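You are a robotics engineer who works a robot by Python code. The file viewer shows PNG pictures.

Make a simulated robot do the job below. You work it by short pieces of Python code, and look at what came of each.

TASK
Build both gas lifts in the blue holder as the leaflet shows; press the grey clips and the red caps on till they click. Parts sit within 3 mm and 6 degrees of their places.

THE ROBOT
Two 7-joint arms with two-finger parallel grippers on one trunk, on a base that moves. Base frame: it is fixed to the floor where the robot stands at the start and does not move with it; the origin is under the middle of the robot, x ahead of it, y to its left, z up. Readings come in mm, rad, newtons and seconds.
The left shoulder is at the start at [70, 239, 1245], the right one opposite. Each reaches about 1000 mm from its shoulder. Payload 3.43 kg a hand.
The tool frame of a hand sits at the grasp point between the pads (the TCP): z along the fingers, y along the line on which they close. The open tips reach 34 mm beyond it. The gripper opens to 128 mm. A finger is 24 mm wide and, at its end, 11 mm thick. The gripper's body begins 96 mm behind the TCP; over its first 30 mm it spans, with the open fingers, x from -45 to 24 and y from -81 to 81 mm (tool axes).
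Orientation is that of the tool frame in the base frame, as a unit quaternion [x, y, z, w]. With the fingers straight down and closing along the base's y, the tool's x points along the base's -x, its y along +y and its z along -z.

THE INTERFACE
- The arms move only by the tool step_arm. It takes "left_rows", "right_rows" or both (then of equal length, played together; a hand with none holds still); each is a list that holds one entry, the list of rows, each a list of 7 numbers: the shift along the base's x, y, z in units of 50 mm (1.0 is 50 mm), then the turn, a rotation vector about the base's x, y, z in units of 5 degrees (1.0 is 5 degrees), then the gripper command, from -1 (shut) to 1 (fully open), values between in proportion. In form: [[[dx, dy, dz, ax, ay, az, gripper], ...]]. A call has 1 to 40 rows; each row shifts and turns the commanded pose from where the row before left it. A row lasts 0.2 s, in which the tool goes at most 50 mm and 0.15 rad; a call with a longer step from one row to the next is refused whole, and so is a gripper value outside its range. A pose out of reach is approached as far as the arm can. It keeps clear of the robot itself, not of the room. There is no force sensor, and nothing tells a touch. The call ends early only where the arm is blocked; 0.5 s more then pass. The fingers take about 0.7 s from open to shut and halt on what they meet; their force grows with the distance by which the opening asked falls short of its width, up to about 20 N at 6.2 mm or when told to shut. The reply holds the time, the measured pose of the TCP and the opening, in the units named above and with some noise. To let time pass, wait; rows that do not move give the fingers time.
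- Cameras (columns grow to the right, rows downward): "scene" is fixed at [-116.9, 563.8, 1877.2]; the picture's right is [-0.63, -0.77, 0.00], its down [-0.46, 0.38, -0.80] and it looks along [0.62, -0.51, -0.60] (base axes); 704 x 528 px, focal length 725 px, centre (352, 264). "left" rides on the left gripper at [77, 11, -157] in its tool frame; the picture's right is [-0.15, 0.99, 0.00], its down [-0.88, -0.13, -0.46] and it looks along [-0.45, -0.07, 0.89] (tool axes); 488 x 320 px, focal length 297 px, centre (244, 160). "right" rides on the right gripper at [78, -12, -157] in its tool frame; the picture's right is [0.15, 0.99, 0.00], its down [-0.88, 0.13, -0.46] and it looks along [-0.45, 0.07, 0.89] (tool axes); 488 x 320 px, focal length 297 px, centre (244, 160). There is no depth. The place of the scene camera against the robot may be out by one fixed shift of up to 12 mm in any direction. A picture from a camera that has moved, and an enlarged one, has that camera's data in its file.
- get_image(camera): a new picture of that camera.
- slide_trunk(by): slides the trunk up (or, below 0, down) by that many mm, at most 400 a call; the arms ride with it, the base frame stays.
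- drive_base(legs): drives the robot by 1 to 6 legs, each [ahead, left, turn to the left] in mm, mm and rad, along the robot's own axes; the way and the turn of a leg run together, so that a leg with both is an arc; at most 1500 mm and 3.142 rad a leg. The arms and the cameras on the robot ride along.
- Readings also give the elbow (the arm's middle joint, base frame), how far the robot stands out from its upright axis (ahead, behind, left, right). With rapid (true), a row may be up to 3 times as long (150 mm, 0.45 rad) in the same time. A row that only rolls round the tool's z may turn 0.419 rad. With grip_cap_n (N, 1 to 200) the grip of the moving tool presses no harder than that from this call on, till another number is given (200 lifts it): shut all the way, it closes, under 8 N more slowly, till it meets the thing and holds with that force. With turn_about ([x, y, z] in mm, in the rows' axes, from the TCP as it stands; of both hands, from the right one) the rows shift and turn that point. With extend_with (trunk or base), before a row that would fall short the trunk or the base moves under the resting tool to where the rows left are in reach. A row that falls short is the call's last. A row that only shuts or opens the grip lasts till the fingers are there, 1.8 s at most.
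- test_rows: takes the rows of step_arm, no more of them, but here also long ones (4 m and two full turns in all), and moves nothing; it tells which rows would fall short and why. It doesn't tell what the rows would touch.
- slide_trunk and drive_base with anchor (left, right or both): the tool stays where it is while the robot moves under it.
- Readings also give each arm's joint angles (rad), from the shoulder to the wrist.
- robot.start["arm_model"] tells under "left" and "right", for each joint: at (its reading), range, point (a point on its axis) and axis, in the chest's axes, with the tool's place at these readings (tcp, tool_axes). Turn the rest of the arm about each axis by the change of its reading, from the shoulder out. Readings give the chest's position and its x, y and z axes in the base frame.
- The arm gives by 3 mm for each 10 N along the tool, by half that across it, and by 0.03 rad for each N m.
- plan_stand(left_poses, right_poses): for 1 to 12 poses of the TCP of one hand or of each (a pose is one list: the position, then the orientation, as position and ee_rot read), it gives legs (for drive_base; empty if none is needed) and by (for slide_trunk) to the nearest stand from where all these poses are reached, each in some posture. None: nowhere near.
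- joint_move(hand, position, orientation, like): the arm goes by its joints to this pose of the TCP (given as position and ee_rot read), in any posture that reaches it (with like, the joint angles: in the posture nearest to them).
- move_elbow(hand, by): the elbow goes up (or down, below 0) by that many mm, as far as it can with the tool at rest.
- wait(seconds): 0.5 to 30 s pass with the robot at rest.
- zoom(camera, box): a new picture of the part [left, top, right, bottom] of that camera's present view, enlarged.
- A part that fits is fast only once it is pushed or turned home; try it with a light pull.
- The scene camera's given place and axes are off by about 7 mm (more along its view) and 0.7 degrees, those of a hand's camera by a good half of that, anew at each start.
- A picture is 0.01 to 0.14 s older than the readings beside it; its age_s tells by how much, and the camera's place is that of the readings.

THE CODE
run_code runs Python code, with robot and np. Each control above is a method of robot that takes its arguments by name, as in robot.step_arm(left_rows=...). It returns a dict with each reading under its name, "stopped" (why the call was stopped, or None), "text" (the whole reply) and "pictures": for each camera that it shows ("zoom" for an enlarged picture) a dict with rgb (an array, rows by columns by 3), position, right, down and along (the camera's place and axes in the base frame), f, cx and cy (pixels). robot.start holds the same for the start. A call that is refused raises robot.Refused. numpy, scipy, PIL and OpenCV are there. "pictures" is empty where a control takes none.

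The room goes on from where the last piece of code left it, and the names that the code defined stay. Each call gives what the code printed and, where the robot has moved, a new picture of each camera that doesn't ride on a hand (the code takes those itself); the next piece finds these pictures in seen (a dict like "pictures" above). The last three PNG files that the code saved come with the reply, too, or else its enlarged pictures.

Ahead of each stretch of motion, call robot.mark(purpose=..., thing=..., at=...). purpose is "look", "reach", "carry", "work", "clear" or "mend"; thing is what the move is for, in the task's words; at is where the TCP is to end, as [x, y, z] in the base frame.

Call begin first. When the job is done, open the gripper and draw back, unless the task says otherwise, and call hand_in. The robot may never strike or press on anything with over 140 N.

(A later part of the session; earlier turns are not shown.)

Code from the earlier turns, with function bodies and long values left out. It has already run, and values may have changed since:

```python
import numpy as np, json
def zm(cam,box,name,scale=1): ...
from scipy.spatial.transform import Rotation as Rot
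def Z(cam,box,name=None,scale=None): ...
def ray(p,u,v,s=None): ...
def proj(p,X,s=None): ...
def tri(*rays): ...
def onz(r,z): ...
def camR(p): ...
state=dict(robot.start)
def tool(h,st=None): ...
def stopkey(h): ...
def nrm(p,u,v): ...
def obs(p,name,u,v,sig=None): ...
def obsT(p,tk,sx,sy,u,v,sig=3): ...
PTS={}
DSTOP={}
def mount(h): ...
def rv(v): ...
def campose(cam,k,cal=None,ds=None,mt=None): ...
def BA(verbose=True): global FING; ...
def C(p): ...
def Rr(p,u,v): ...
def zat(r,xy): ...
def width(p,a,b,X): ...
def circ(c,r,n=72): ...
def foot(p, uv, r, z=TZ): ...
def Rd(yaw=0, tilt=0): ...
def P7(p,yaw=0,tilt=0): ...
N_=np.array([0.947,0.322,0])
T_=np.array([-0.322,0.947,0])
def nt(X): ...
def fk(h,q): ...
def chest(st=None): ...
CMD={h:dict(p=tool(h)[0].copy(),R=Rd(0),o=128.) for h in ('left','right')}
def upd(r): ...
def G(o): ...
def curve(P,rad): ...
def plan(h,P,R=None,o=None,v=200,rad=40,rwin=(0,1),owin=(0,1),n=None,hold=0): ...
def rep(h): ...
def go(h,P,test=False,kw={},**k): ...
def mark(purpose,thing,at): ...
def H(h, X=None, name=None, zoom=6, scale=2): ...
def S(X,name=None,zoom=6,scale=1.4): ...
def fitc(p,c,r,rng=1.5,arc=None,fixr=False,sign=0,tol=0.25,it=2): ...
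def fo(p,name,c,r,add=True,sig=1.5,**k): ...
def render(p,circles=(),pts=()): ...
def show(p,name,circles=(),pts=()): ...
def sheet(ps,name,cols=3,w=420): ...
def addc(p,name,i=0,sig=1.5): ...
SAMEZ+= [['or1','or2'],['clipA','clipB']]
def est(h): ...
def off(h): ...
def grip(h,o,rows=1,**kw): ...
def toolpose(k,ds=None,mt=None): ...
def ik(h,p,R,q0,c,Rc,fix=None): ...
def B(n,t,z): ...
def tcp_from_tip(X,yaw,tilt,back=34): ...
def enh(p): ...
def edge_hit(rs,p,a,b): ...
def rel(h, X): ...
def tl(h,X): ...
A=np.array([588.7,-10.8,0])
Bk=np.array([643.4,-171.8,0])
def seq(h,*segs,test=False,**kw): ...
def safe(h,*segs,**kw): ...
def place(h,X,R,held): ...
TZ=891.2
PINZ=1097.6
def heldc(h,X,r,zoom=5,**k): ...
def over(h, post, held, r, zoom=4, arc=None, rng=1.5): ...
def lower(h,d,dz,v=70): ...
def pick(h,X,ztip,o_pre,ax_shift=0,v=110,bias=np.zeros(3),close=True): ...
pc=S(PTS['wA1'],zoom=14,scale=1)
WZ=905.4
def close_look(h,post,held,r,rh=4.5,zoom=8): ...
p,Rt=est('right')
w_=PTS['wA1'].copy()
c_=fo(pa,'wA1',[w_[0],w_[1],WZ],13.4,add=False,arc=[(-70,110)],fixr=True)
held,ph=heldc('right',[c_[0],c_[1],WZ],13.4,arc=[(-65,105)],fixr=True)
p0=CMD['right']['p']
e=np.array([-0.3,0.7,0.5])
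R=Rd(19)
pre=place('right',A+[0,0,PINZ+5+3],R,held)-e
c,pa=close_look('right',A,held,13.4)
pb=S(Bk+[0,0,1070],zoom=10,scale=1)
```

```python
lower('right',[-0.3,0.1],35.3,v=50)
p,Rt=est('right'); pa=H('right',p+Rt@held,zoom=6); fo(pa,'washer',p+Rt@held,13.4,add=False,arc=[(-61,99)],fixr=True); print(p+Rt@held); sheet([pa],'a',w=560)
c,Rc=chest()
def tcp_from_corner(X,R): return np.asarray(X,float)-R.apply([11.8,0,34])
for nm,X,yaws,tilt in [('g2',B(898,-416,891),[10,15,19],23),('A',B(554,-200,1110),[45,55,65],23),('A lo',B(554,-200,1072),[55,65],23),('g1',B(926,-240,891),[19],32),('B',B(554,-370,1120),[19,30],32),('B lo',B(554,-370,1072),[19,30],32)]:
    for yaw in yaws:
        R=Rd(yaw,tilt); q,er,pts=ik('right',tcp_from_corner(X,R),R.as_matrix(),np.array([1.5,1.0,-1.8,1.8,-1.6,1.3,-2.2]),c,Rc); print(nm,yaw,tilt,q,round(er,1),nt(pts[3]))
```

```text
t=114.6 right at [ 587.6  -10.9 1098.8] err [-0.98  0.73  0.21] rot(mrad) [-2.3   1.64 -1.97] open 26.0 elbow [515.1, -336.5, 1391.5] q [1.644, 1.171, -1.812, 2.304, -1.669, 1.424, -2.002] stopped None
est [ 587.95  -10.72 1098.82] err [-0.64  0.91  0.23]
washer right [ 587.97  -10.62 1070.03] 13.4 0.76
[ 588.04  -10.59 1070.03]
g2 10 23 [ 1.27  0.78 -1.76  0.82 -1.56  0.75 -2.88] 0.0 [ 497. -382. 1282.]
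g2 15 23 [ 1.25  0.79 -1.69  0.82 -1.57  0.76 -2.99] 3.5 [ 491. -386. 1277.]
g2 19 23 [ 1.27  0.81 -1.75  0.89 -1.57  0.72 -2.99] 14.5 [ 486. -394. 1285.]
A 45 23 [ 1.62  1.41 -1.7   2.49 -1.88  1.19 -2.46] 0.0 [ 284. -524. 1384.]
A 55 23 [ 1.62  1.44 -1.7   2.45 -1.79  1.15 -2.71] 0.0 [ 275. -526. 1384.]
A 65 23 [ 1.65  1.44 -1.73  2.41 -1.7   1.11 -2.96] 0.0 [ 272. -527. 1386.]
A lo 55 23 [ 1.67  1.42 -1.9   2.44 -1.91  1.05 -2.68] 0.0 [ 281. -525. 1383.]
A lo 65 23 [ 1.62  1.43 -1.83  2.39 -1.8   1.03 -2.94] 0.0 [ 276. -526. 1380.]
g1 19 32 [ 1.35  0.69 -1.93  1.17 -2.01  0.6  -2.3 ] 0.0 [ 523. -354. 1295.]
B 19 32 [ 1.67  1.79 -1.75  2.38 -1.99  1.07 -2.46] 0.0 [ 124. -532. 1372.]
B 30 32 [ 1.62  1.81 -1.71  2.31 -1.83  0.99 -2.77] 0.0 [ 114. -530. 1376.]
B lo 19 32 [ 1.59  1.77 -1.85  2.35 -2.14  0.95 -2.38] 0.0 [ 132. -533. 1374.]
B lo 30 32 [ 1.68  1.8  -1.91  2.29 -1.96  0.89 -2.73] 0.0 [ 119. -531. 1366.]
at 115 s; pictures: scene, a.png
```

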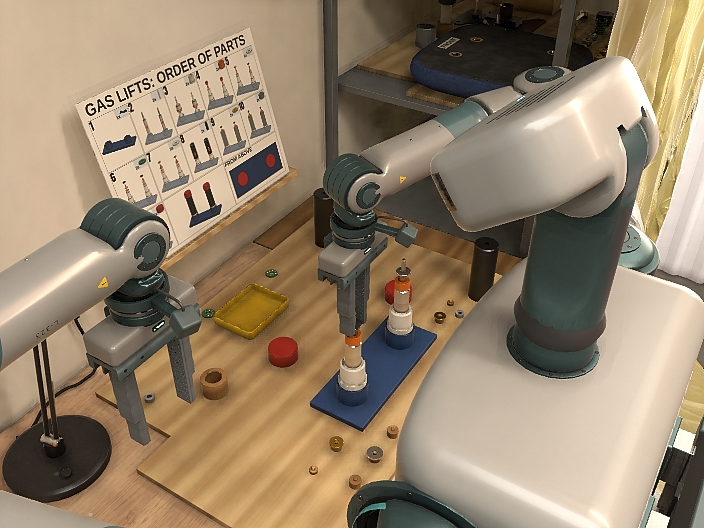

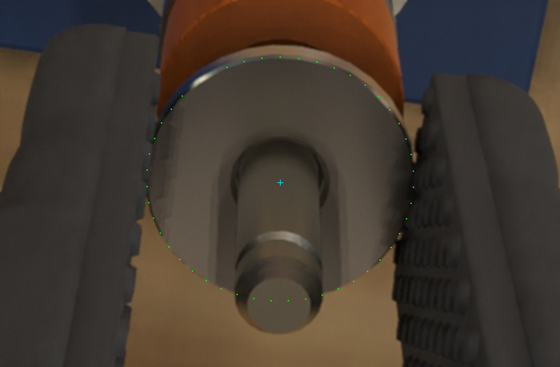

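```python
p0=CMD['right']['p']
mark('clear','second steel washer',p0+N_*60)
go('right',[p0],o=48,n=2)
pg=S([983.5,-102,895],zoom=14,scale=1); g2=fo(pg,'g2',[983.5,-102,895],13.45,add=False); print(nt(g2))
R=Rd(10,26); ax=R.apply([0,0,1]); lean=Rot.from_euler('z',10,degrees=True).apply([1,0,0])
g=tcp_from_corner([*(g2-lean*1.5)[:2],TZ],R)
R2=Rd(58,26)
segA=([p0+N_*70+[0,0,5],g-ax*150,g-ax*28],dict(R=R,o=46,rad=50,rwin=(0.2,0.8),v=200))
t=seq('right',segA,([g],dict(n=1)),([g-ax*100,tcp_from_corner(A+N_*40+[0,0,1125],R2),tcp_from_corner(A+[0,0,1120],R2),tcp_from_corner(A+[0,0,1070],R2)],dict(R=R2,rwin=(0.2,0.8),v=250)),test=True)
assert 'every row is in reach' in t
mark('reach','green bearing',g)
safe('right',segA)
pa=H('right',g2,zoom=5); c_=fo(pa,'g2',g2,13.45,add=False,arc=[(-80,100)],fixr=True); print(est('right')[0])
pb=S(g2+[0,0,12],zoom=10,scale=1); p,Rt=est('right'); pb['circ']=[(np.array([p+Rt@[sx*11.8,sy*(23+.8),34] for sx in(1,-1) for sy in(1,-1)]),None)]
pc=S(A+[0,0,1070],zoom=10,scale=1); fo(pc,'wA',A+[0,0,1070.4],13.35,add=False,arc=[(230,410)],fixr=True)
sheet([pa,pb,pc],'a',w=480)
```

```text
t=115.6 right at [ 587.4  -11.2 1098.4] err [-1.18  0.43 -0.19] rot(mrad) [-0.33  1.97 -1.97] open 48.3 elbow [517.3, -337.8, 1391.3] q [1.642, 1.173, -1.81, 2.304, -1.669, 1.424, -2.004] stopped None
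g2 scene [ 982.19 -101.99  895.  ] 13.4 0.44
[ 897. -413.  895.]
Traceback (most recent call last):
  File "code64", line 10, in <module>
    t=seq('right',segA,([g],dict(n=1)),([g-ax*100,tcp_from_corner(A+N_*40+[0,0,1125],R2),tcp_from_corner(A+[0,0,1120],R2),tcp_from_corner(A+[0,0,1070],R2)],dict(R=R2,rwin=(0.2,0.8),v=250)),test=True)
  File "code49", line 7, in seq
    CMD[h]=keep; t=robot.test_rows(**{h+'_rows':[rows]})['text']; print(len(rows),t); return t
                   ~~~~~~~~~~~~~~~^^^^^^^^^^^^^^^^^^^^^^
Refused: the rows must be a list of 1 to 40 entries
at 116 s; pictures: scene, 304_zoom.png
```

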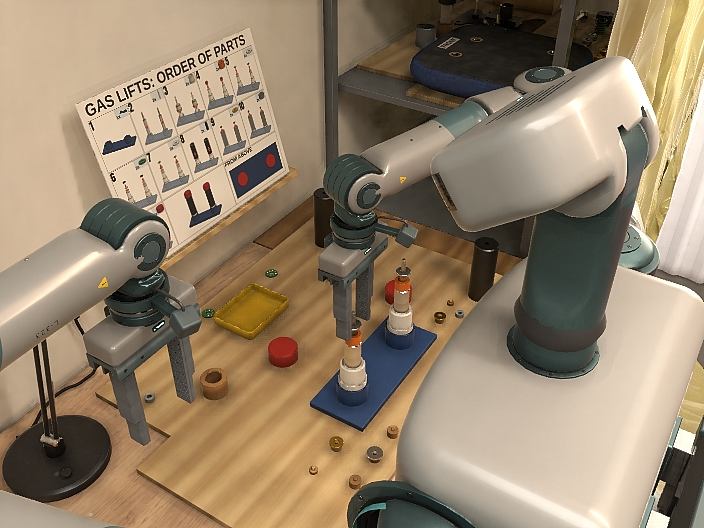

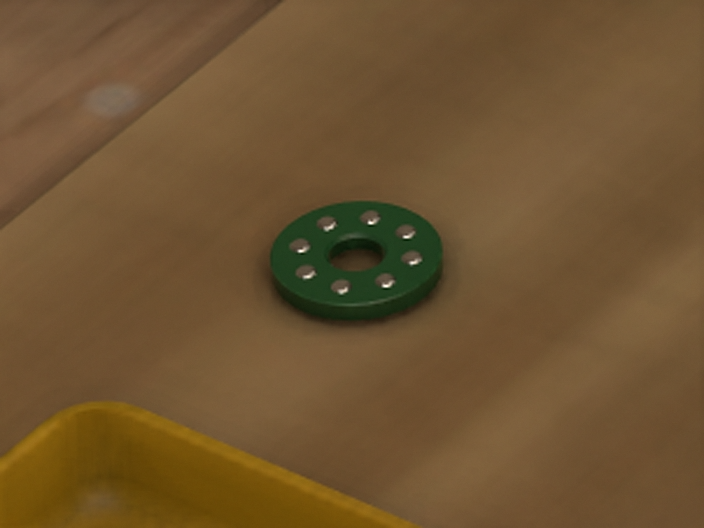

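```python
g2=onz(Rr(pg,356,253),894.8); print(g2)
g=tcp_from_corner([*(g2-lean*1.5)[:2],TZ],R)
segA=([p0+N_*70+[0,0,5],g-ax*150,g-ax*28],dict(R=R,o=46,rad=50,rwin=(0.2,0.9),v=200))
t=seq('right',(segA[0],dict(segA[1],n=12)),([g],dict(n=1)),([g-ax*100,tcp_from_corner(A+N_*40+[0,0,1125],R2),tcp_from_corner(A+[0,0,1120],R2),tcp_from_corner(A+[0,0,1070],R2)],dict(R=R2,rwin=(0.15,0.75),n=22)),test=True)
assert 'every row is in reach' in t
mark('reach','green bearing',g)
safe('right',segA)
pa=H('right',g2,zoom=5); c_=fo(pa,'g2',g2,13.45,add=False,arc=[(-80,100)],fixr=True); print(est('right')[0])
pb=S(g2+[0,0,12],zoom=10,scale=1); p,Rt=est('right'); pb['circ']=[(np.array([p+Rt@[sx*11.8,sy*(23+.8),34] for sx in(1,-1) for sy in(1,-1)]),None)]
pc=S(A+[0,0,1070],zoom=10,scale=1); fo(pc,'wA',A+[0,0,1070.4],13.35,add=False,arc=[(230,410)],fixr=True)
sheet([pa,pc],'a',w=520); sheet([pb],'b',w=704)
```

```text
[ 985.85 -104.24  894.8 ]
35 every row is in reach
18 every row is in reach
t=119.6 right at [ 968.2 -107.5  953.1] err [ 0.15 -0.12  1.  ] rot(mrad) [-0.37  2.26  4.2 ] open 46.2 elbow [576.8, -246.6, 1301.7] q [1.312, 0.897, -1.754, 1.065, -1.742, 0.733, -2.684] stopped None
g2 right [ 986.74 -103.86  894.8 ] 13.45 1.0
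[ 968.47 -107.83  952.72]
wA scene [ 589.12  -11.44 1070.4 ] 13.35 0.92
at 120 s; pictures: scene, a.png, b.png
```

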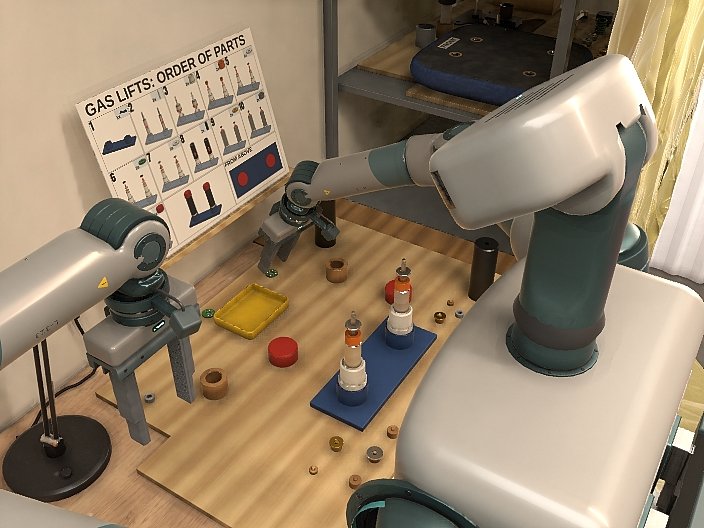

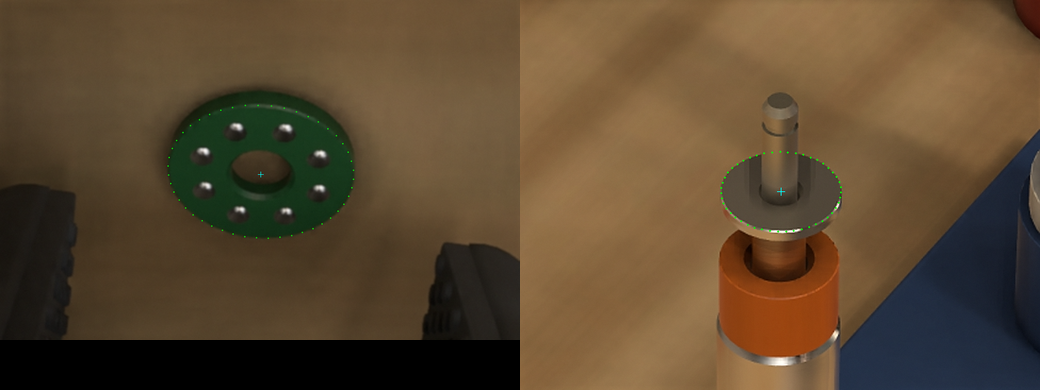

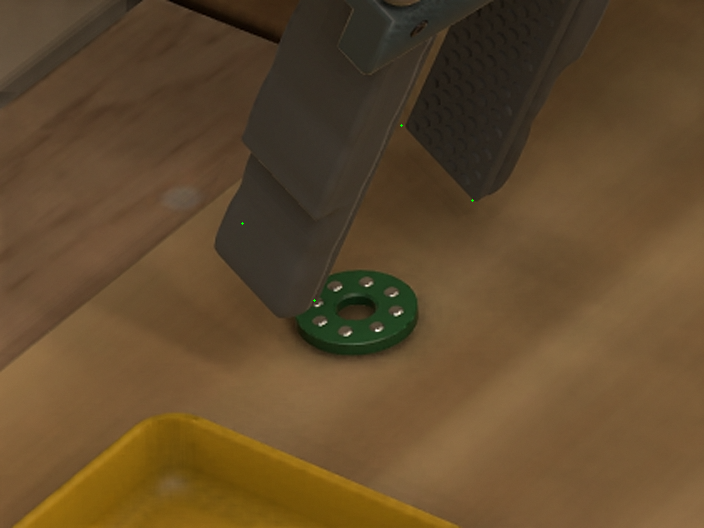

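```python
kR=stopkey('right')
addc(pa,'g2'); obs(pg,'g2',356,253,1.5); obsT(pb,kR,1,-1,476,202,1.5); obsT(pb,kR,-1,-1,407,128,1.5)
pf=H('right',est('right')[0]+ax*34,'a',zoom=3.5)
SAMEZ.append(['g1','g2']); BA(1)
for n in ['g1','g2','pinA1','pinB1','wA1']: print(n,PTS[n])
print(DSTOP[kR]*[1,1,1,1e3,1e3,1e3])
cb=fo(pa,'bottom',[*PTS['g2'][:2],891.2],13.5,add=False,arc=[(130,250)],fixr=True)
p,Rt=est('right'); print('corners',[p+Rt@[11.8,sy*23.8,34] for sy in (1,-1)])
```

```text
scene [-3.35  4.54 20.7 ] [ 0.15 -0.15 -0.43] +- [1.26 1.33 1.12] [0.05 0.05 0.05]
left [ 6.16 -0.99  1.85] [-0.08 -0.13 -0.11] +- [0.3  0.42 0.6 ] [0.09 0.07 0.06]
right [ 0.81 -4.97 -4.57] [-0.08 -0.38  0.29] +- [0.37 0.43 0.61] [0.09 0.09 0.06]
fing [11.78  0.86 33.77] rms 0.6143138282375528
  out right ('right', 0.0) (-1, -1) [-0.4  -3.76]
g1 [954.95  71.41 894.71]
g2 [ 986.56 -104.19  894.75]
pinA1 [ 588.65  -10.81 1097.81]
pinB1 [ 643.32 -171.73 1097.82]
wA1 [485.11 -14.57 906.19]
[-0.19 -0.19 -0.17 -0.02  0.06 -0.06]
bottom right [ 987.07 -104.01  891.2 ] 13.5 1.0
corners [array([968.23, -83.89, 916.78]), array([ 976.62, -130.75,  916.83])]
at 120 s; pictures: a.png
```

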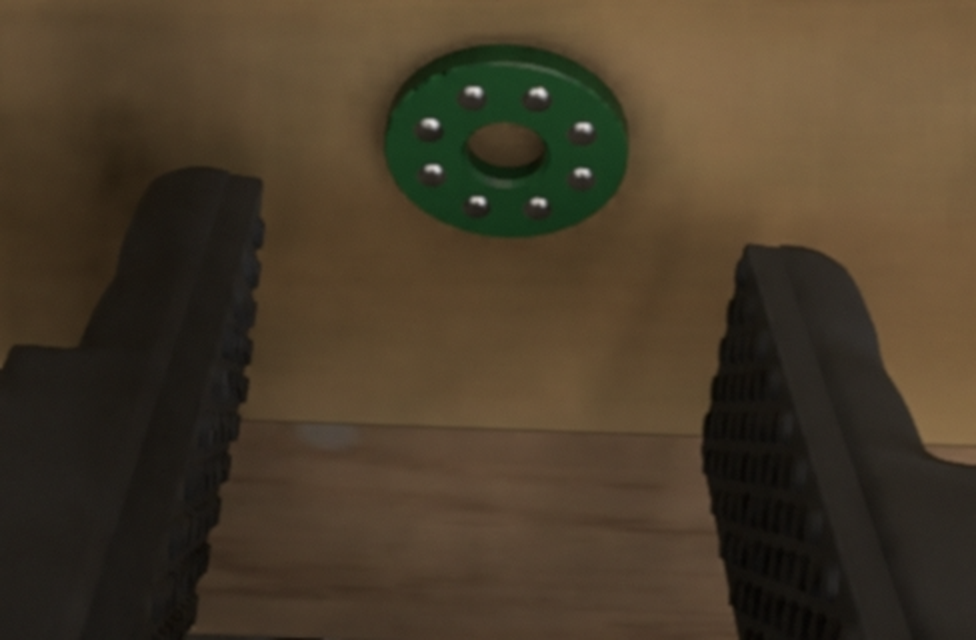

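```python
g2=PTS['g2'].copy()
g=tcp_from_corner([*(g2-lean*1.2)[:2],891.2],R)
go('right',[rel('right',g)],o=36,v=60,owin=(0,0.4))
def corners(h,o):
    p,Rt=est(h); return np.array([p+Rt@[11.8,sy*(o/2+.8),33.8] for sy in (1,-1)])
cs=corners('right',36); print(cs)
pa=H('right',g2,zoom=5); c_=fo(pa,'g2',g2,13.45,add=False,arc=[(-80,100)],fixr=True); print('disc - corner',c_-cs.mean(0),(c_-cs.mean(0))@lean)
pb=S(g2+[0,0,5],zoom=12,scale=1); pb['circ']=[(cs,None)]
sheet([pa,pb],'a',w=640)
```

```text
t=120.8 right at [ 981.4 -104.4  927.6] err [0.48 0.11 1.12] rot(mrad) [-0.37  2.26  4.2 ] open 36.2 elbow [583.8, -220.1, 1284.0] q [1.262, 0.829, -1.73, 0.927, -1.679, 0.702, -2.779] stopped None
[[ 981.63  -85.    892.01]
 [ 988.28 -122.01  891.98]]
g2 right [ 985.84 -103.54  894.75] 13.45 1.0
disc - corner [ 0.89 -0.04  2.75] 0.8664969945336534
at 121 s; pictures: scene, a.png
```

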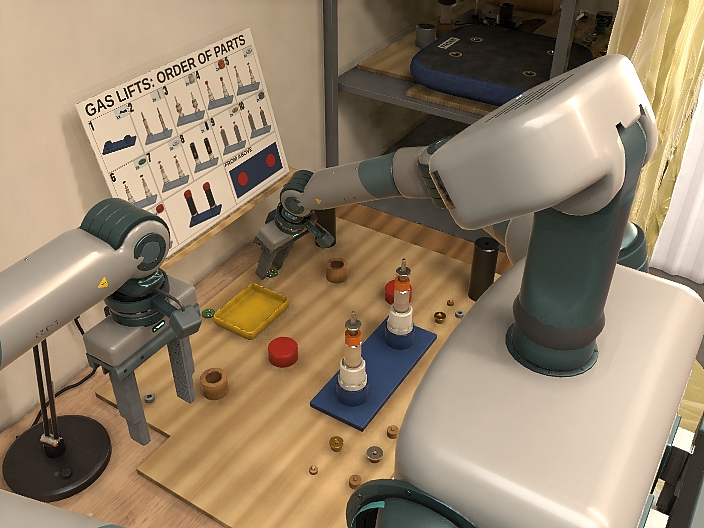

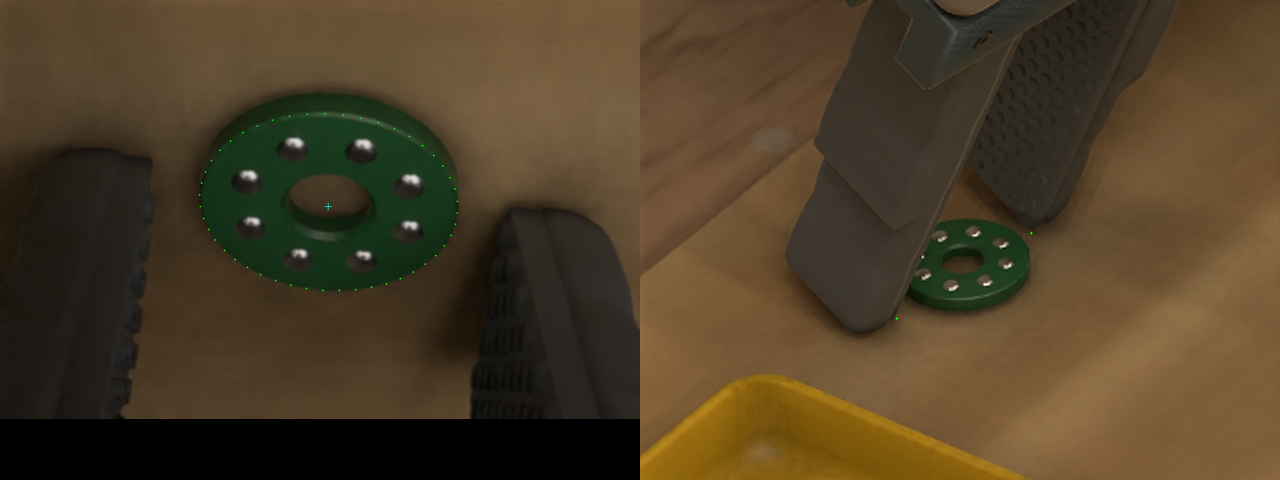

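```python
go('right',[CMD['right']['p']+[0,0,-2]],n=1)
print(corners('right',36), off('right')[0])
grip('right',0)
cs=corners('right',26); print(cs)
pa=H('right',g2,zoom=6); c_=fo(pa,'g2',g2,13.45,add=False,arc=[(-60,80)],fixr=True); held=tl('right',c_); print('held',held,'disc - corner',c_-cs.mean(0))
pb=S(g2+[0,0,5],zoom=12,scale=1); pb['circ']=[(cs,None)]
sheet([pa,pb],'a',w=640)
```

```text
t=121.2 right at [ 981.4 -104.4  927.6] err [0.48 0.11 3.12] rot(mrad) [-0.2   0.32  4.16] open 36.2 elbow [583.8, -220.1, 1284.0] q [1.26, 0.829, -1.731, 0.927, -1.681, 0.698, -2.777] stopped None
[[ 981.83  -85.06  891.93]
 [ 988.48 -122.06  891.97]] [0.12 0.25 3.03]
t=121.7 right at [ 981.2 -104.7  927.6] err [ 0.28 -0.19  3.12] rot(mrad) [0.7  0.4  0.27] open 24.6 elbow [583.8, -220.1, 1284.0] q [1.258, 0.829, -1.73, 0.927, -1.681, 0.696, -2.777] stopped None
[[ 982.63  -90.25  891.98]
 [ 987.47 -117.42  892.  ]]
g2 right [ 985.02 -104.16  894.75] 13.45 0.91
held [10.67 -0.32 31.28] disc - corner [-0.03 -0.33  2.76]
at 122 s; pictures: scene, a.png
```

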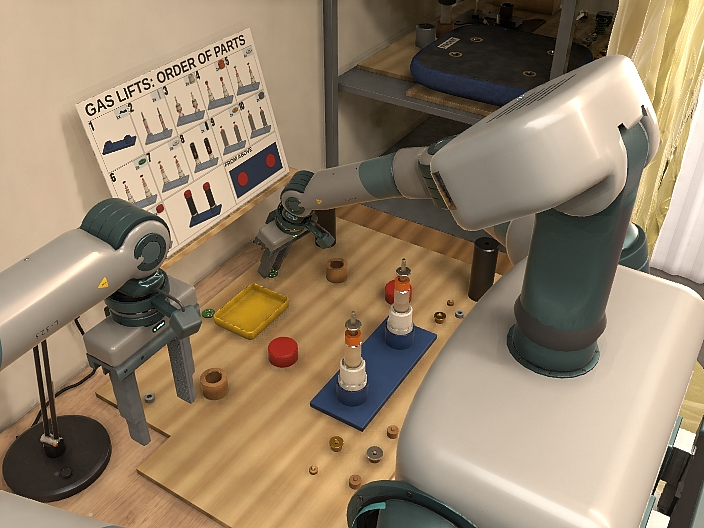

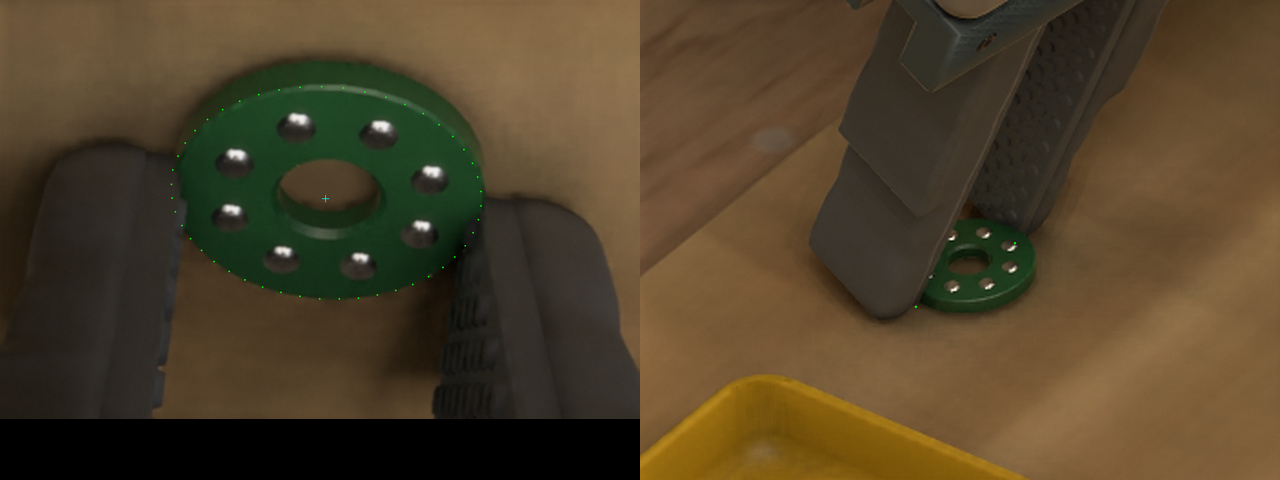

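```python
p0=CMD['right']['p']
mark('carry','green bearing',tcp_from_corner(A+[0,0,1071],R2))
go('right',[p0+[0,0,8],p0+[0,0,8]-ax*20],v=80,rad=5)
p,Rt=est('right'); ct=p+Rt@held
pa=H('right',ct,zoom=6); c_=fo(pa,'g2',ct,13.45,add=False,arc=[(-60,80)],fixr=True); print('held',tl('right',c_),held)
pb=S(ct,zoom=12,scale=1); pb['circ']=[(c_,13.45)]
sheet([pa,pb],'a',w=640)
```

```text
t=123.6 right at [ 970.8 -104.3  951.1] err [-1.48  1.73  0.64] rot(mrad) [2.02 2.47 2.7 ] open 24.2 elbow [575.9, -241.8, 1300.3] q [1.306, 0.885, -1.744, 1.042, -1.733, 0.733, -2.7] stopped None
g2 right [ 975.05 -105.32  918.59] 13.45 0.94
held [10.71 -0.37 31.26] [10.67 -0.32 31.28]
at 124 s; pictures: scene, a.png
```

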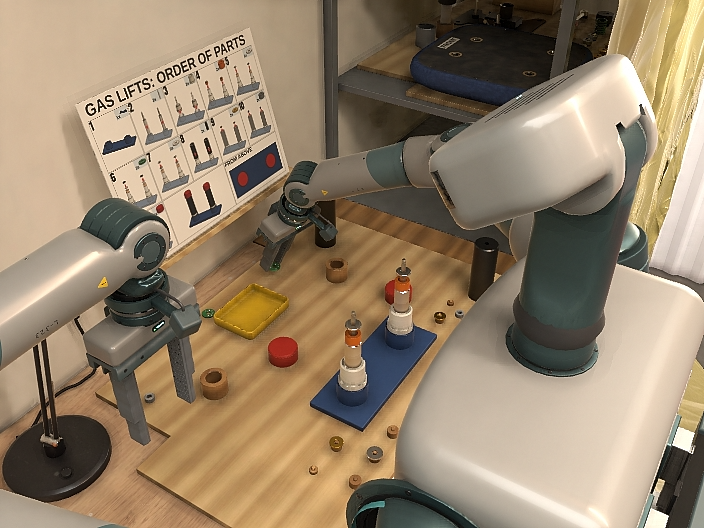

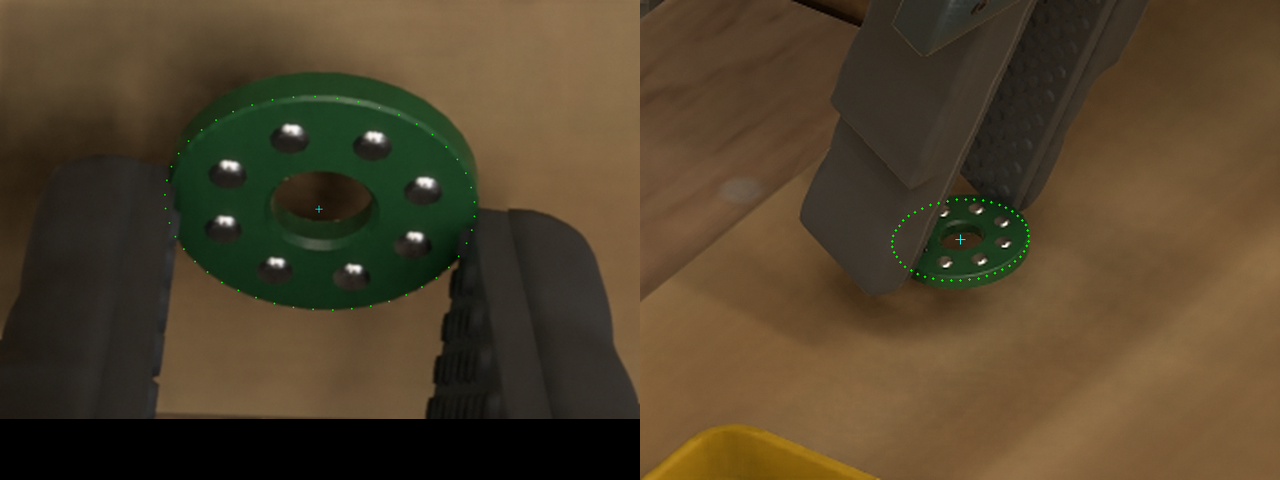

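```python
p0=CMD['right']['p']; e=np.array([-0.3,0.7,0.6])
PINZ=1097.8
pre=place('right',A+[0,0,PINZ+5+3.5],R2,held)-e
safe('right',([p0-ax*100,pre+[0,0,22]+N_*90-T_*50,pre+[0,0,20],pre],dict(R=R2,v=170,rad=45,rwin=(0.15,0.85))))
p,Rt=est('right'); ct=p+Rt@held; print(ct)
def yawof(h):
    Rt=est(h)[1]; v=Rt@[0,1,0]; return np.degrees(np.arctan2(v[1],v[0]))-90
def look2(h,post,held,r,zoom=5):
    p,Rt=est(h); ct=p+Rt@held; yw=yawof(h)
    pa=H(h,ct-[0,0,8],zoom=zoom); c=fo(pa,'far rim',ct,r,add=False,arc=[(yw-65,yw+70)],rng=1.2,fixr=True)
    pa['circ']+=[(post+[0,0,PINZ],2.7),(post+[0,0,1070.4],13.4)]
    pb=S(post+[0,0,1095],zoom=14,scale=1); pb['circ']=[(c,r),(post+[0,0,PINZ],2.7),(post+[0,0,1070.4],13.4)]
    sheet([pa],'a',w=976); sheet([pb],'b',w=704); return c,pa,pb
c,pa,pb=look2('right',A,held,13.45)
```

```text
21 every row is in reach
t=128.9 right at [ 586.3  -14.7 1140.9] err [-0.24  0.13  2.41] rot(mrad) [-1.    1.    1.38] open 24.2 elbow [410.2, -419.7, 1383.9] q [1.593, 1.482, -1.714, 2.463, -1.817, 1.065, -2.793] stopped None
[ 588.92  -11.85 1107.85]
far rim right [ 588.89  -11.99 1107.85] 13.45 0.98
at 129 s; pictures: scene, a.png, b.png
```

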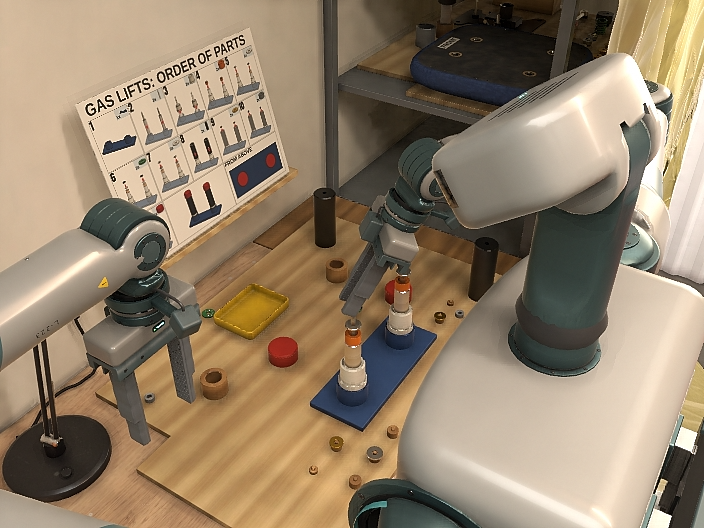

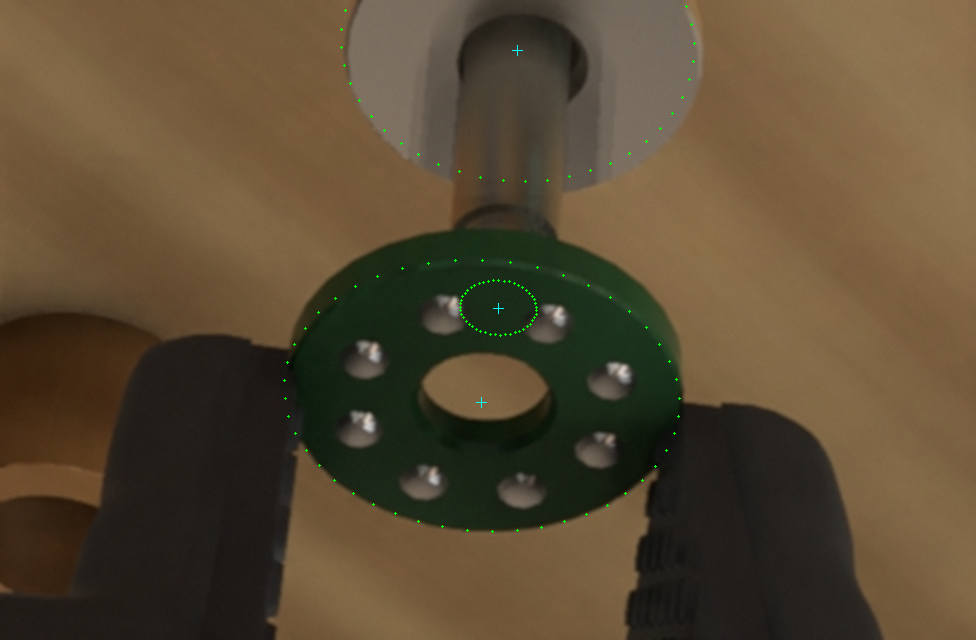

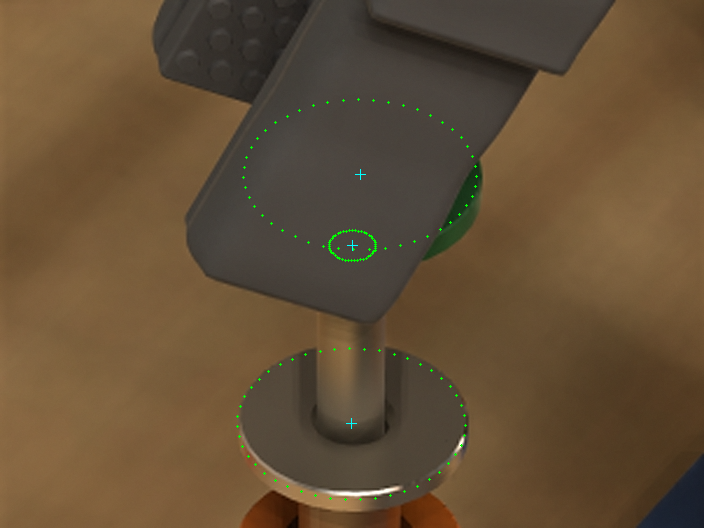

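```python
lower('right',[0.5,1.45],32,v=45)
p,Rt=est('right'); ct=p+Rt@held; print(ct)
pa=H('right',ct+[0,0,8],zoom=5); c=fo(pa,'far rim',ct,13.45,add=False,arc=[(-10,40),(80,125)],rng=1.2,fixr=True)
pb=S(A+[0,0,1075],zoom=12,scale=1); sheet([pa,pb],'a',w=600)
```

```text
t=130.5 right at [ 587.3  -14.6 1107.4] err [ 0.26 -1.22  0.91] rot(mrad) [1.65 0.24 1.56] open 24.2 elbow [417.1, -414.5, 1375.9] q [1.518, 1.47, -1.752, 2.449, -1.918, 0.998, -2.772] stopped None
est [ 587.32  -14.99 1107.05] err [ 0.28 -1.6   0.56]
[ 589.77  -11.66 1074.26]
far rim right [ 589.75  -11.87 1074.26] 13.45 0.91
at 131 s; pictures: scene, a.png
```

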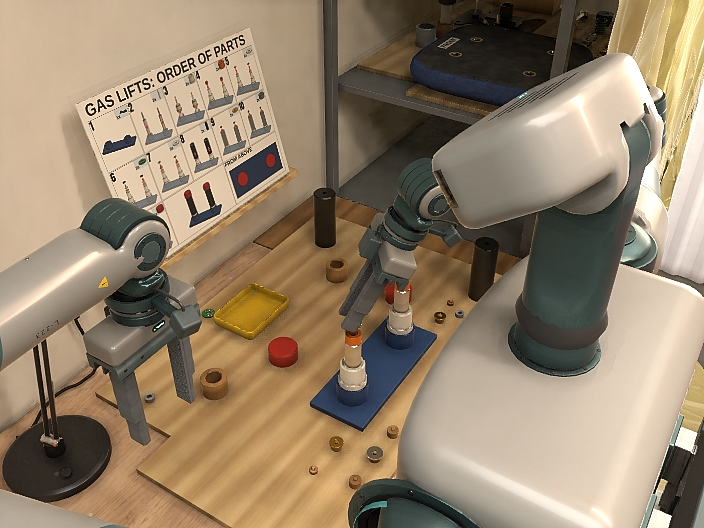

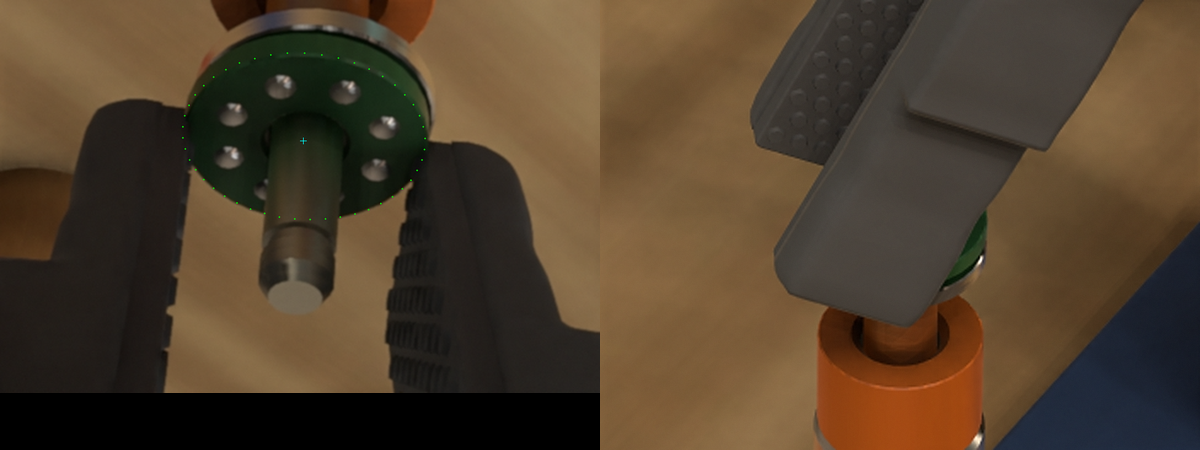

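```python
p0=CMD['right']['p']
mark('clear','green bearing',p0+[0,0,20]+N_*60)
go('right',[p0],o=48,n=2)
g1=PTS['g1'].copy()
R=Rd(19,32); ax=R.apply([0,0,1]); lean=Rot.from_euler('z',19,degrees=True).apply([1,0,0])
g=tcp_from_corner([*(g1-lean*1.5)[:2],891.8],R)
mark('reach','second green bearing',g)
l58=Rot.from_euler('z',58,degrees=True).apply([1,0,0])
safe('right',([p0+l58*55+[0,0,12],g-ax*160,g-ax*36],dict(R=R,o=44,rad=50,rwin=(0.2,0.85),v=190)))
pa=H('right',g1,zoom=3); pa6=H('right',g1,zoom=6); c_=fo(pa6,'g1',g1,13.45,add=False,arc=[(-71,109)],fixr=True); print(est('right')[0])
pc=S(A+[0,0,1075],zoom=12,scale=1); fo(pc,'gA',A+[0,0,1074.3],13.45,add=False,arc=[(230,410)],fixr=True)
sheet([pa,pa6,pc],'a',w=480)
```

```text
t=131.3 right at [ 587.  -14. 1108.] err [-0.04 -0.62  1.51] rot(mrad) [1.1  2.17 0.07] open 47.9 elbow [415.1, -415.8, 1373.9] q [1.518, 1.468, -1.751, 2.449, -1.918, 0.998, -2.77] stopped None
19 every row is in reach
t=135.6 right at [929.   61.9 958.5] err [ 1.08 -0.21  1.08] rot(mrad) [-0.35  3.52  3.02] open 45.1 elbow [594.3, -206.6, 1296.4] q [1.316, 0.794, -1.763, 1.347, -2.124, 0.744, -2.279] stopped None
g1 right [955.2   71.81 894.71] 13.45 1.0
[928.15  61.62 958.48]
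gA scene [ 589.95  -11.98 1074.3 ] 13.45 0.9
at 136 s; pictures: scene, a.png
```

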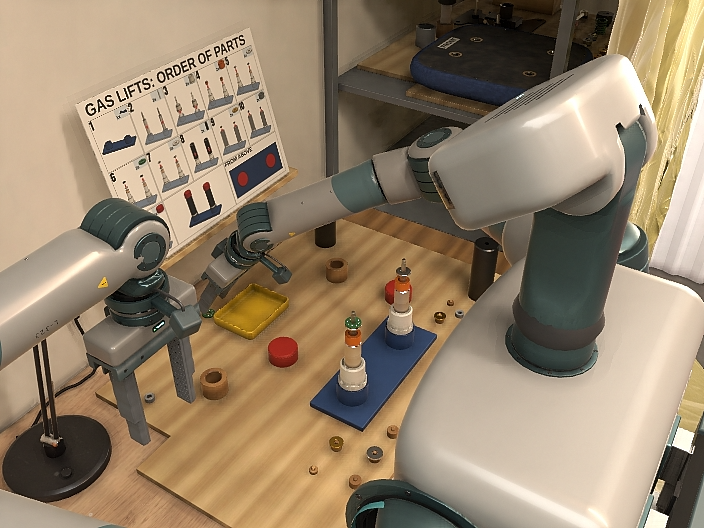

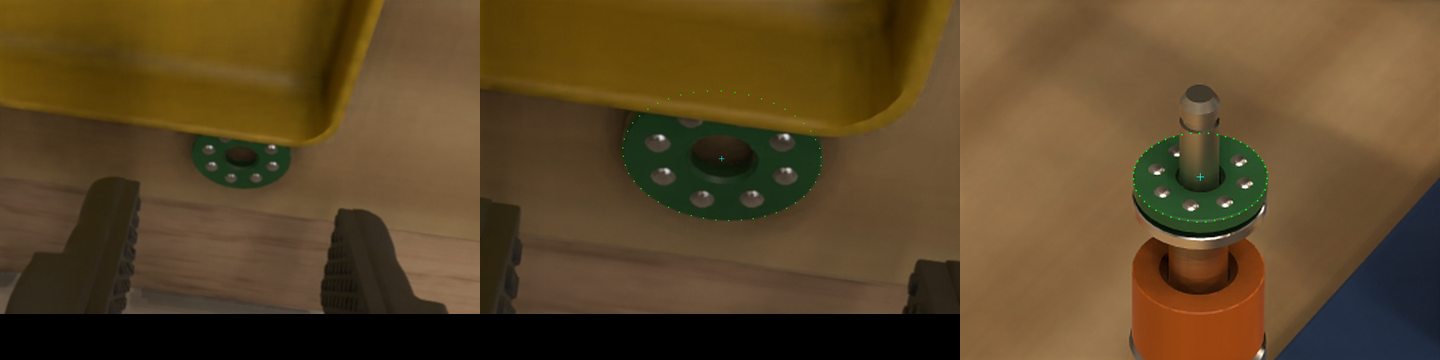

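```python
g=tcp_from_corner([*(c_-lean*1.7)[:2],891.0],R)
go('right',[rel('right',g)],o=36,v=65,owin=(0,0.4))
cs=corners('right',36); print(cs)
pa=H('right',g1,zoom=5); c_=fo(pa,'g1',g1,13.45,add=False,arc=[(-71,109)],fixr=True); print('disc - corner',c_-cs.mean(0),(c_-cs.mean(0))@lean)
pb=S(g1+[0,0,5],zoom=12,scale=1); pb['circ']=[(cs,None)]
sheet([pa,pb],'a',w=600)
```

```text
t=137.3 right at [945.9  69.  926.8] err [ 0.11 -0.13  1.77] rot(mrad) [-0.76  5.95  2.79] open 36.1 elbow [597.2, -179.4, 1278.5] q [1.271, 0.721, -1.763, 1.201, -2.08, 0.679, -2.347] stopped None
[[946.72  88.81 891.75]
 [959.04  53.29 891.74]]
g1 right [954.34  71.12 894.71] 13.45 1.0
disc - corner [1.46 0.07 2.97] 1.40412464860699
at 137 s; pictures: scene, a.png
```

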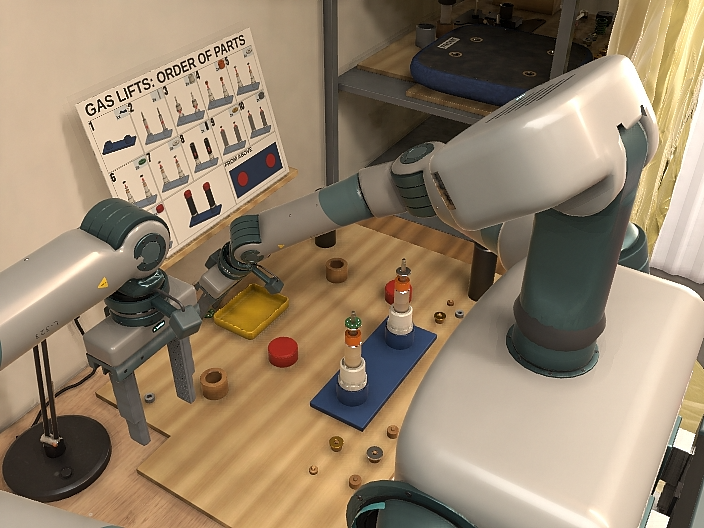

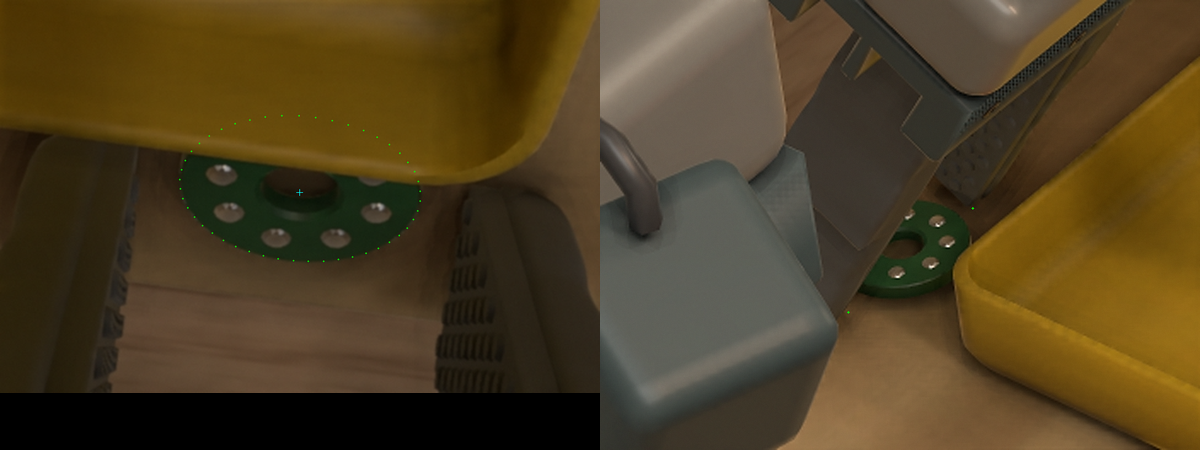

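```python
grip('right',0)
pa=H('right',g1,zoom=6); c_=fo(pa,'g1',g1,13.45,add=False,arc=[(-45,85)],fixr=True); held=tl('right',c_); print('held',held,'disc - corner',(c_-corners('right',26).mean(0))@lean)
assert 22<state['right_opening']<28
p0=CMD['right']['p']; R2=Rd(22,32)
mark('carry','second green bearing',tcp_from_corner(Bk+[0,0,1071],R2))
go('right',[p0+[0,0,6],p0+[0,0,33]-lean*9,p0+[0,0,33]-lean*9-ax*12],v=80,rad=8)
p,Rt=est('right'); ct=p+Rt@held
pa=H('right',ct,zoom=6); c_=fo(pa,'g1',ct,13.45,add=False,arc=[(-45,85)],fixr=True); print('held',tl('right',c_))
pb=S(ct,zoom=12,scale=1); pb['circ']=[(c_,13.45)]
sheet([pa,pb],'a',w=600)
```

```text
t=137.9 right at [945.2  69.1 926.6] err [-0.59 -0.03  1.57] rot(mrad) [-0.76  5.95  2.79] open 25.5 elbow [597.7, -181.1, 1277.6] q [1.272, 0.719, -1.763, 1.197, -2.079, 0.679, -2.351] stopped None
g1 right [954.5   72.39 894.71] 13.45 1.0
held [ 8.69  0.07 32.69] disc - corner 2.06235923648959
t=139.4 right at [931.   63.1 968.6] err [-0.26 -1.03  0.4 ] rot(mrad) [-1.08  7.85  2.89] open 25.5 elbow [591.6, -204.9, 1304.0] q [1.33, 0.792, -1.754, 1.346, -2.103, 0.759, -2.302] stopped None
g1 right [940.16  66.91 936.12] 13.45 1.0
held [ 8.75  0.06 32.66]
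at 139 s; pictures: scene, a.png
```

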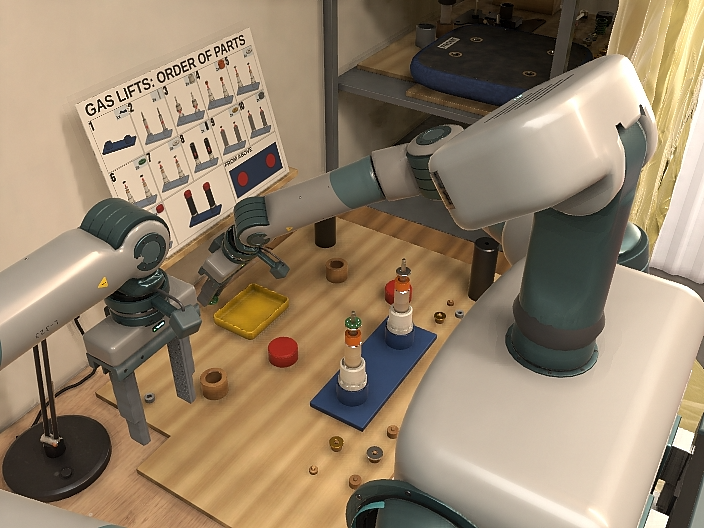

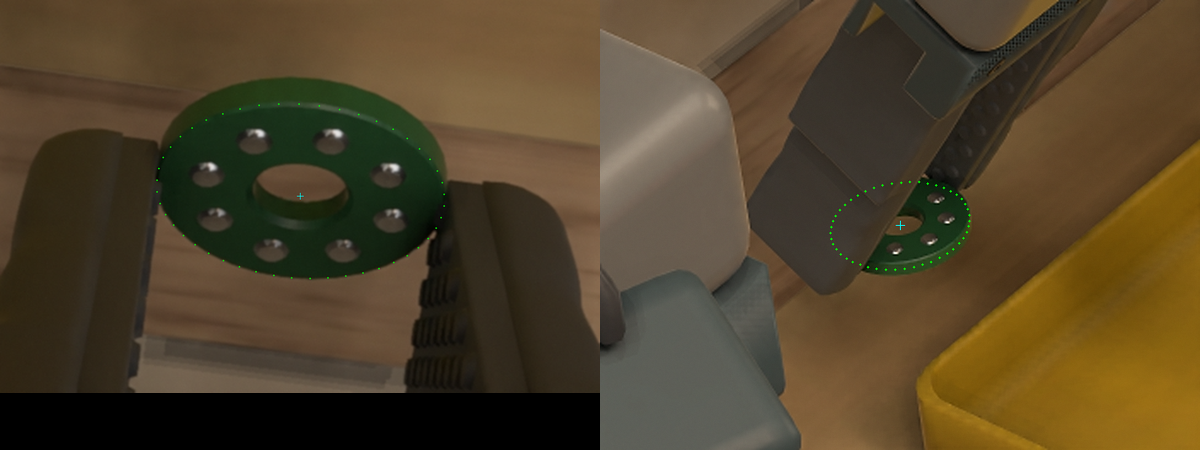

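```python
p0=CMD['right']['p']; e=np.array([-0.3,0.3,1.0])
pre=place('right',Bk+[0,0,PINZ+5+3.5],R2,held)-e
safe('right',([p0-ax*150,pre+[0,0,24]+N_*110+T_*35,pre+[0,0,20],pre],dict(R=R2,v=180,rad=50,rwin=(0.15,0.85))))
p,Rt=est('right'); ct=p+Rt@held; print(ct)
c,pa,pb=look2('right',Bk,held,13.45,zoom=4.5)
```

```text
20 every row is in reach
t=143.7 right at [ 634.6 -177.2 1138.3] err [ 0.1  -1.31  0.67] rot(mrad) [-0.07  1.33 -4.97] open 25.5 elbow [283.8, -464.8, 1375.2] q [1.618, 1.808, -1.759, 2.368, -2.0, 1.005, -2.515] stopped None
[ 643.47 -173.23 1106.6 ]
far rim right [ 643.5  -173.26 1106.6 ] 13.45 0.96
at 144 s; pictures: scene, a.png, b.png
```

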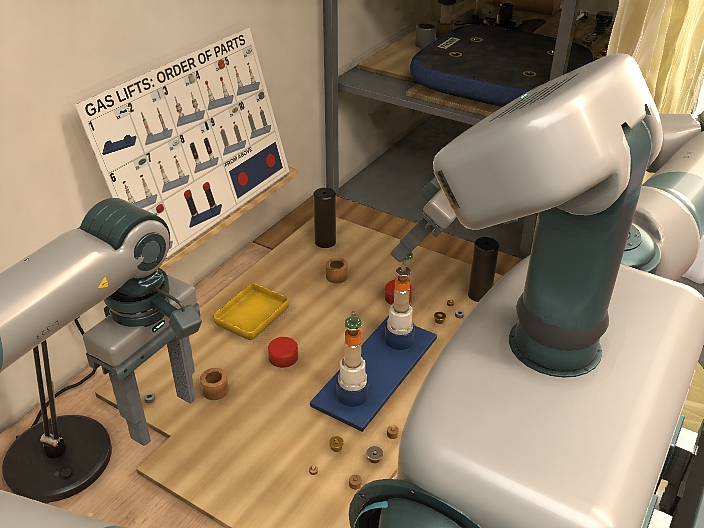

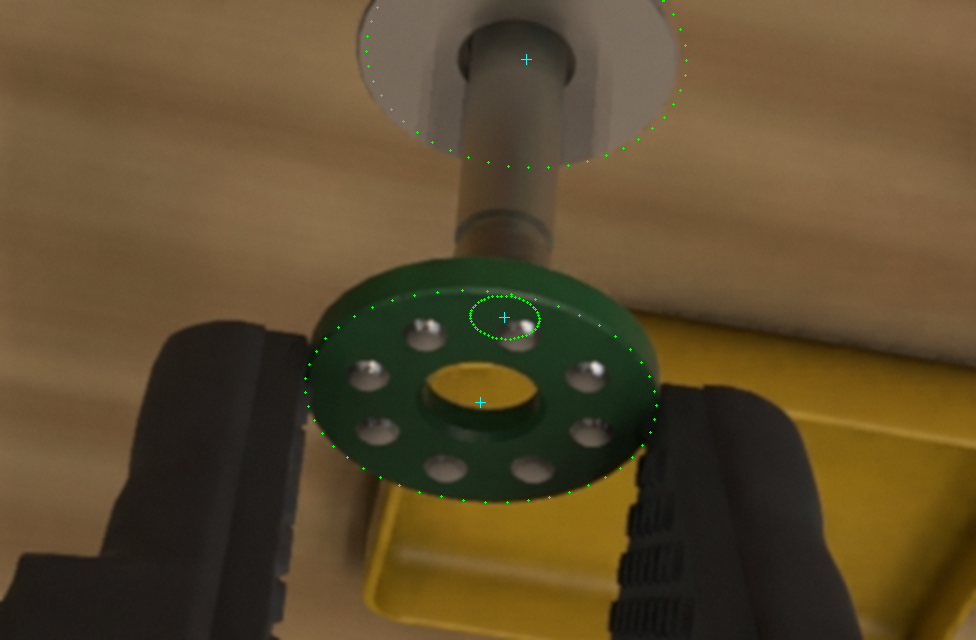

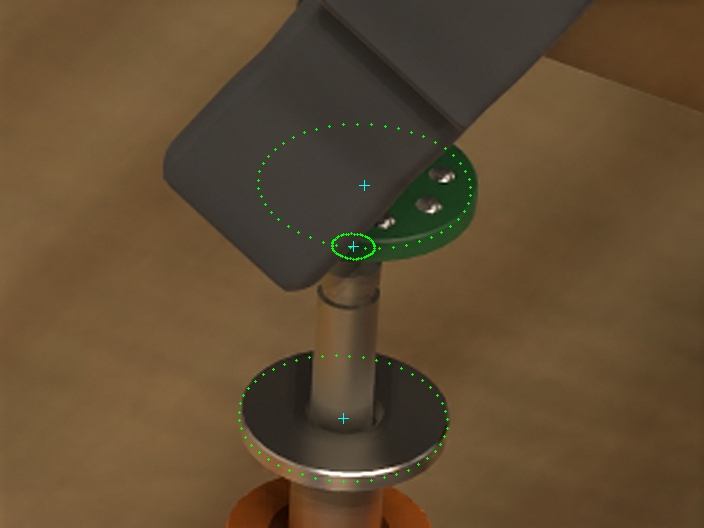

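```python
lower('right',[1.0,1.0],30.8,v=45)
p,Rt=est('right'); ct=p+Rt@held; print(ct)
pa=H('right',ct+[0,0,8],zoom=5)
pb=S(Bk+[0,0,1075],zoom=12,scale=1); sheet([pa,pb],'a',w=520)
```

```text
t=145.4 right at [ 635.3 -176.9 1108.4] err [-0.2  -2.01  1.57] rot(mrad) [-1.59 -0.92 -5.62] open 25.5 elbow [288.8, -463.3, 1377.3] q [1.569, 1.787, -1.827, 2.351, -2.101, 0.923, -2.464] stopped None
est [ 635.8  -176.32 1108.32] err [ 0.3  -1.43  1.49]
[ 645.05 -172.57 1076.  ]
at 145 s; pictures: scene, a.png
```

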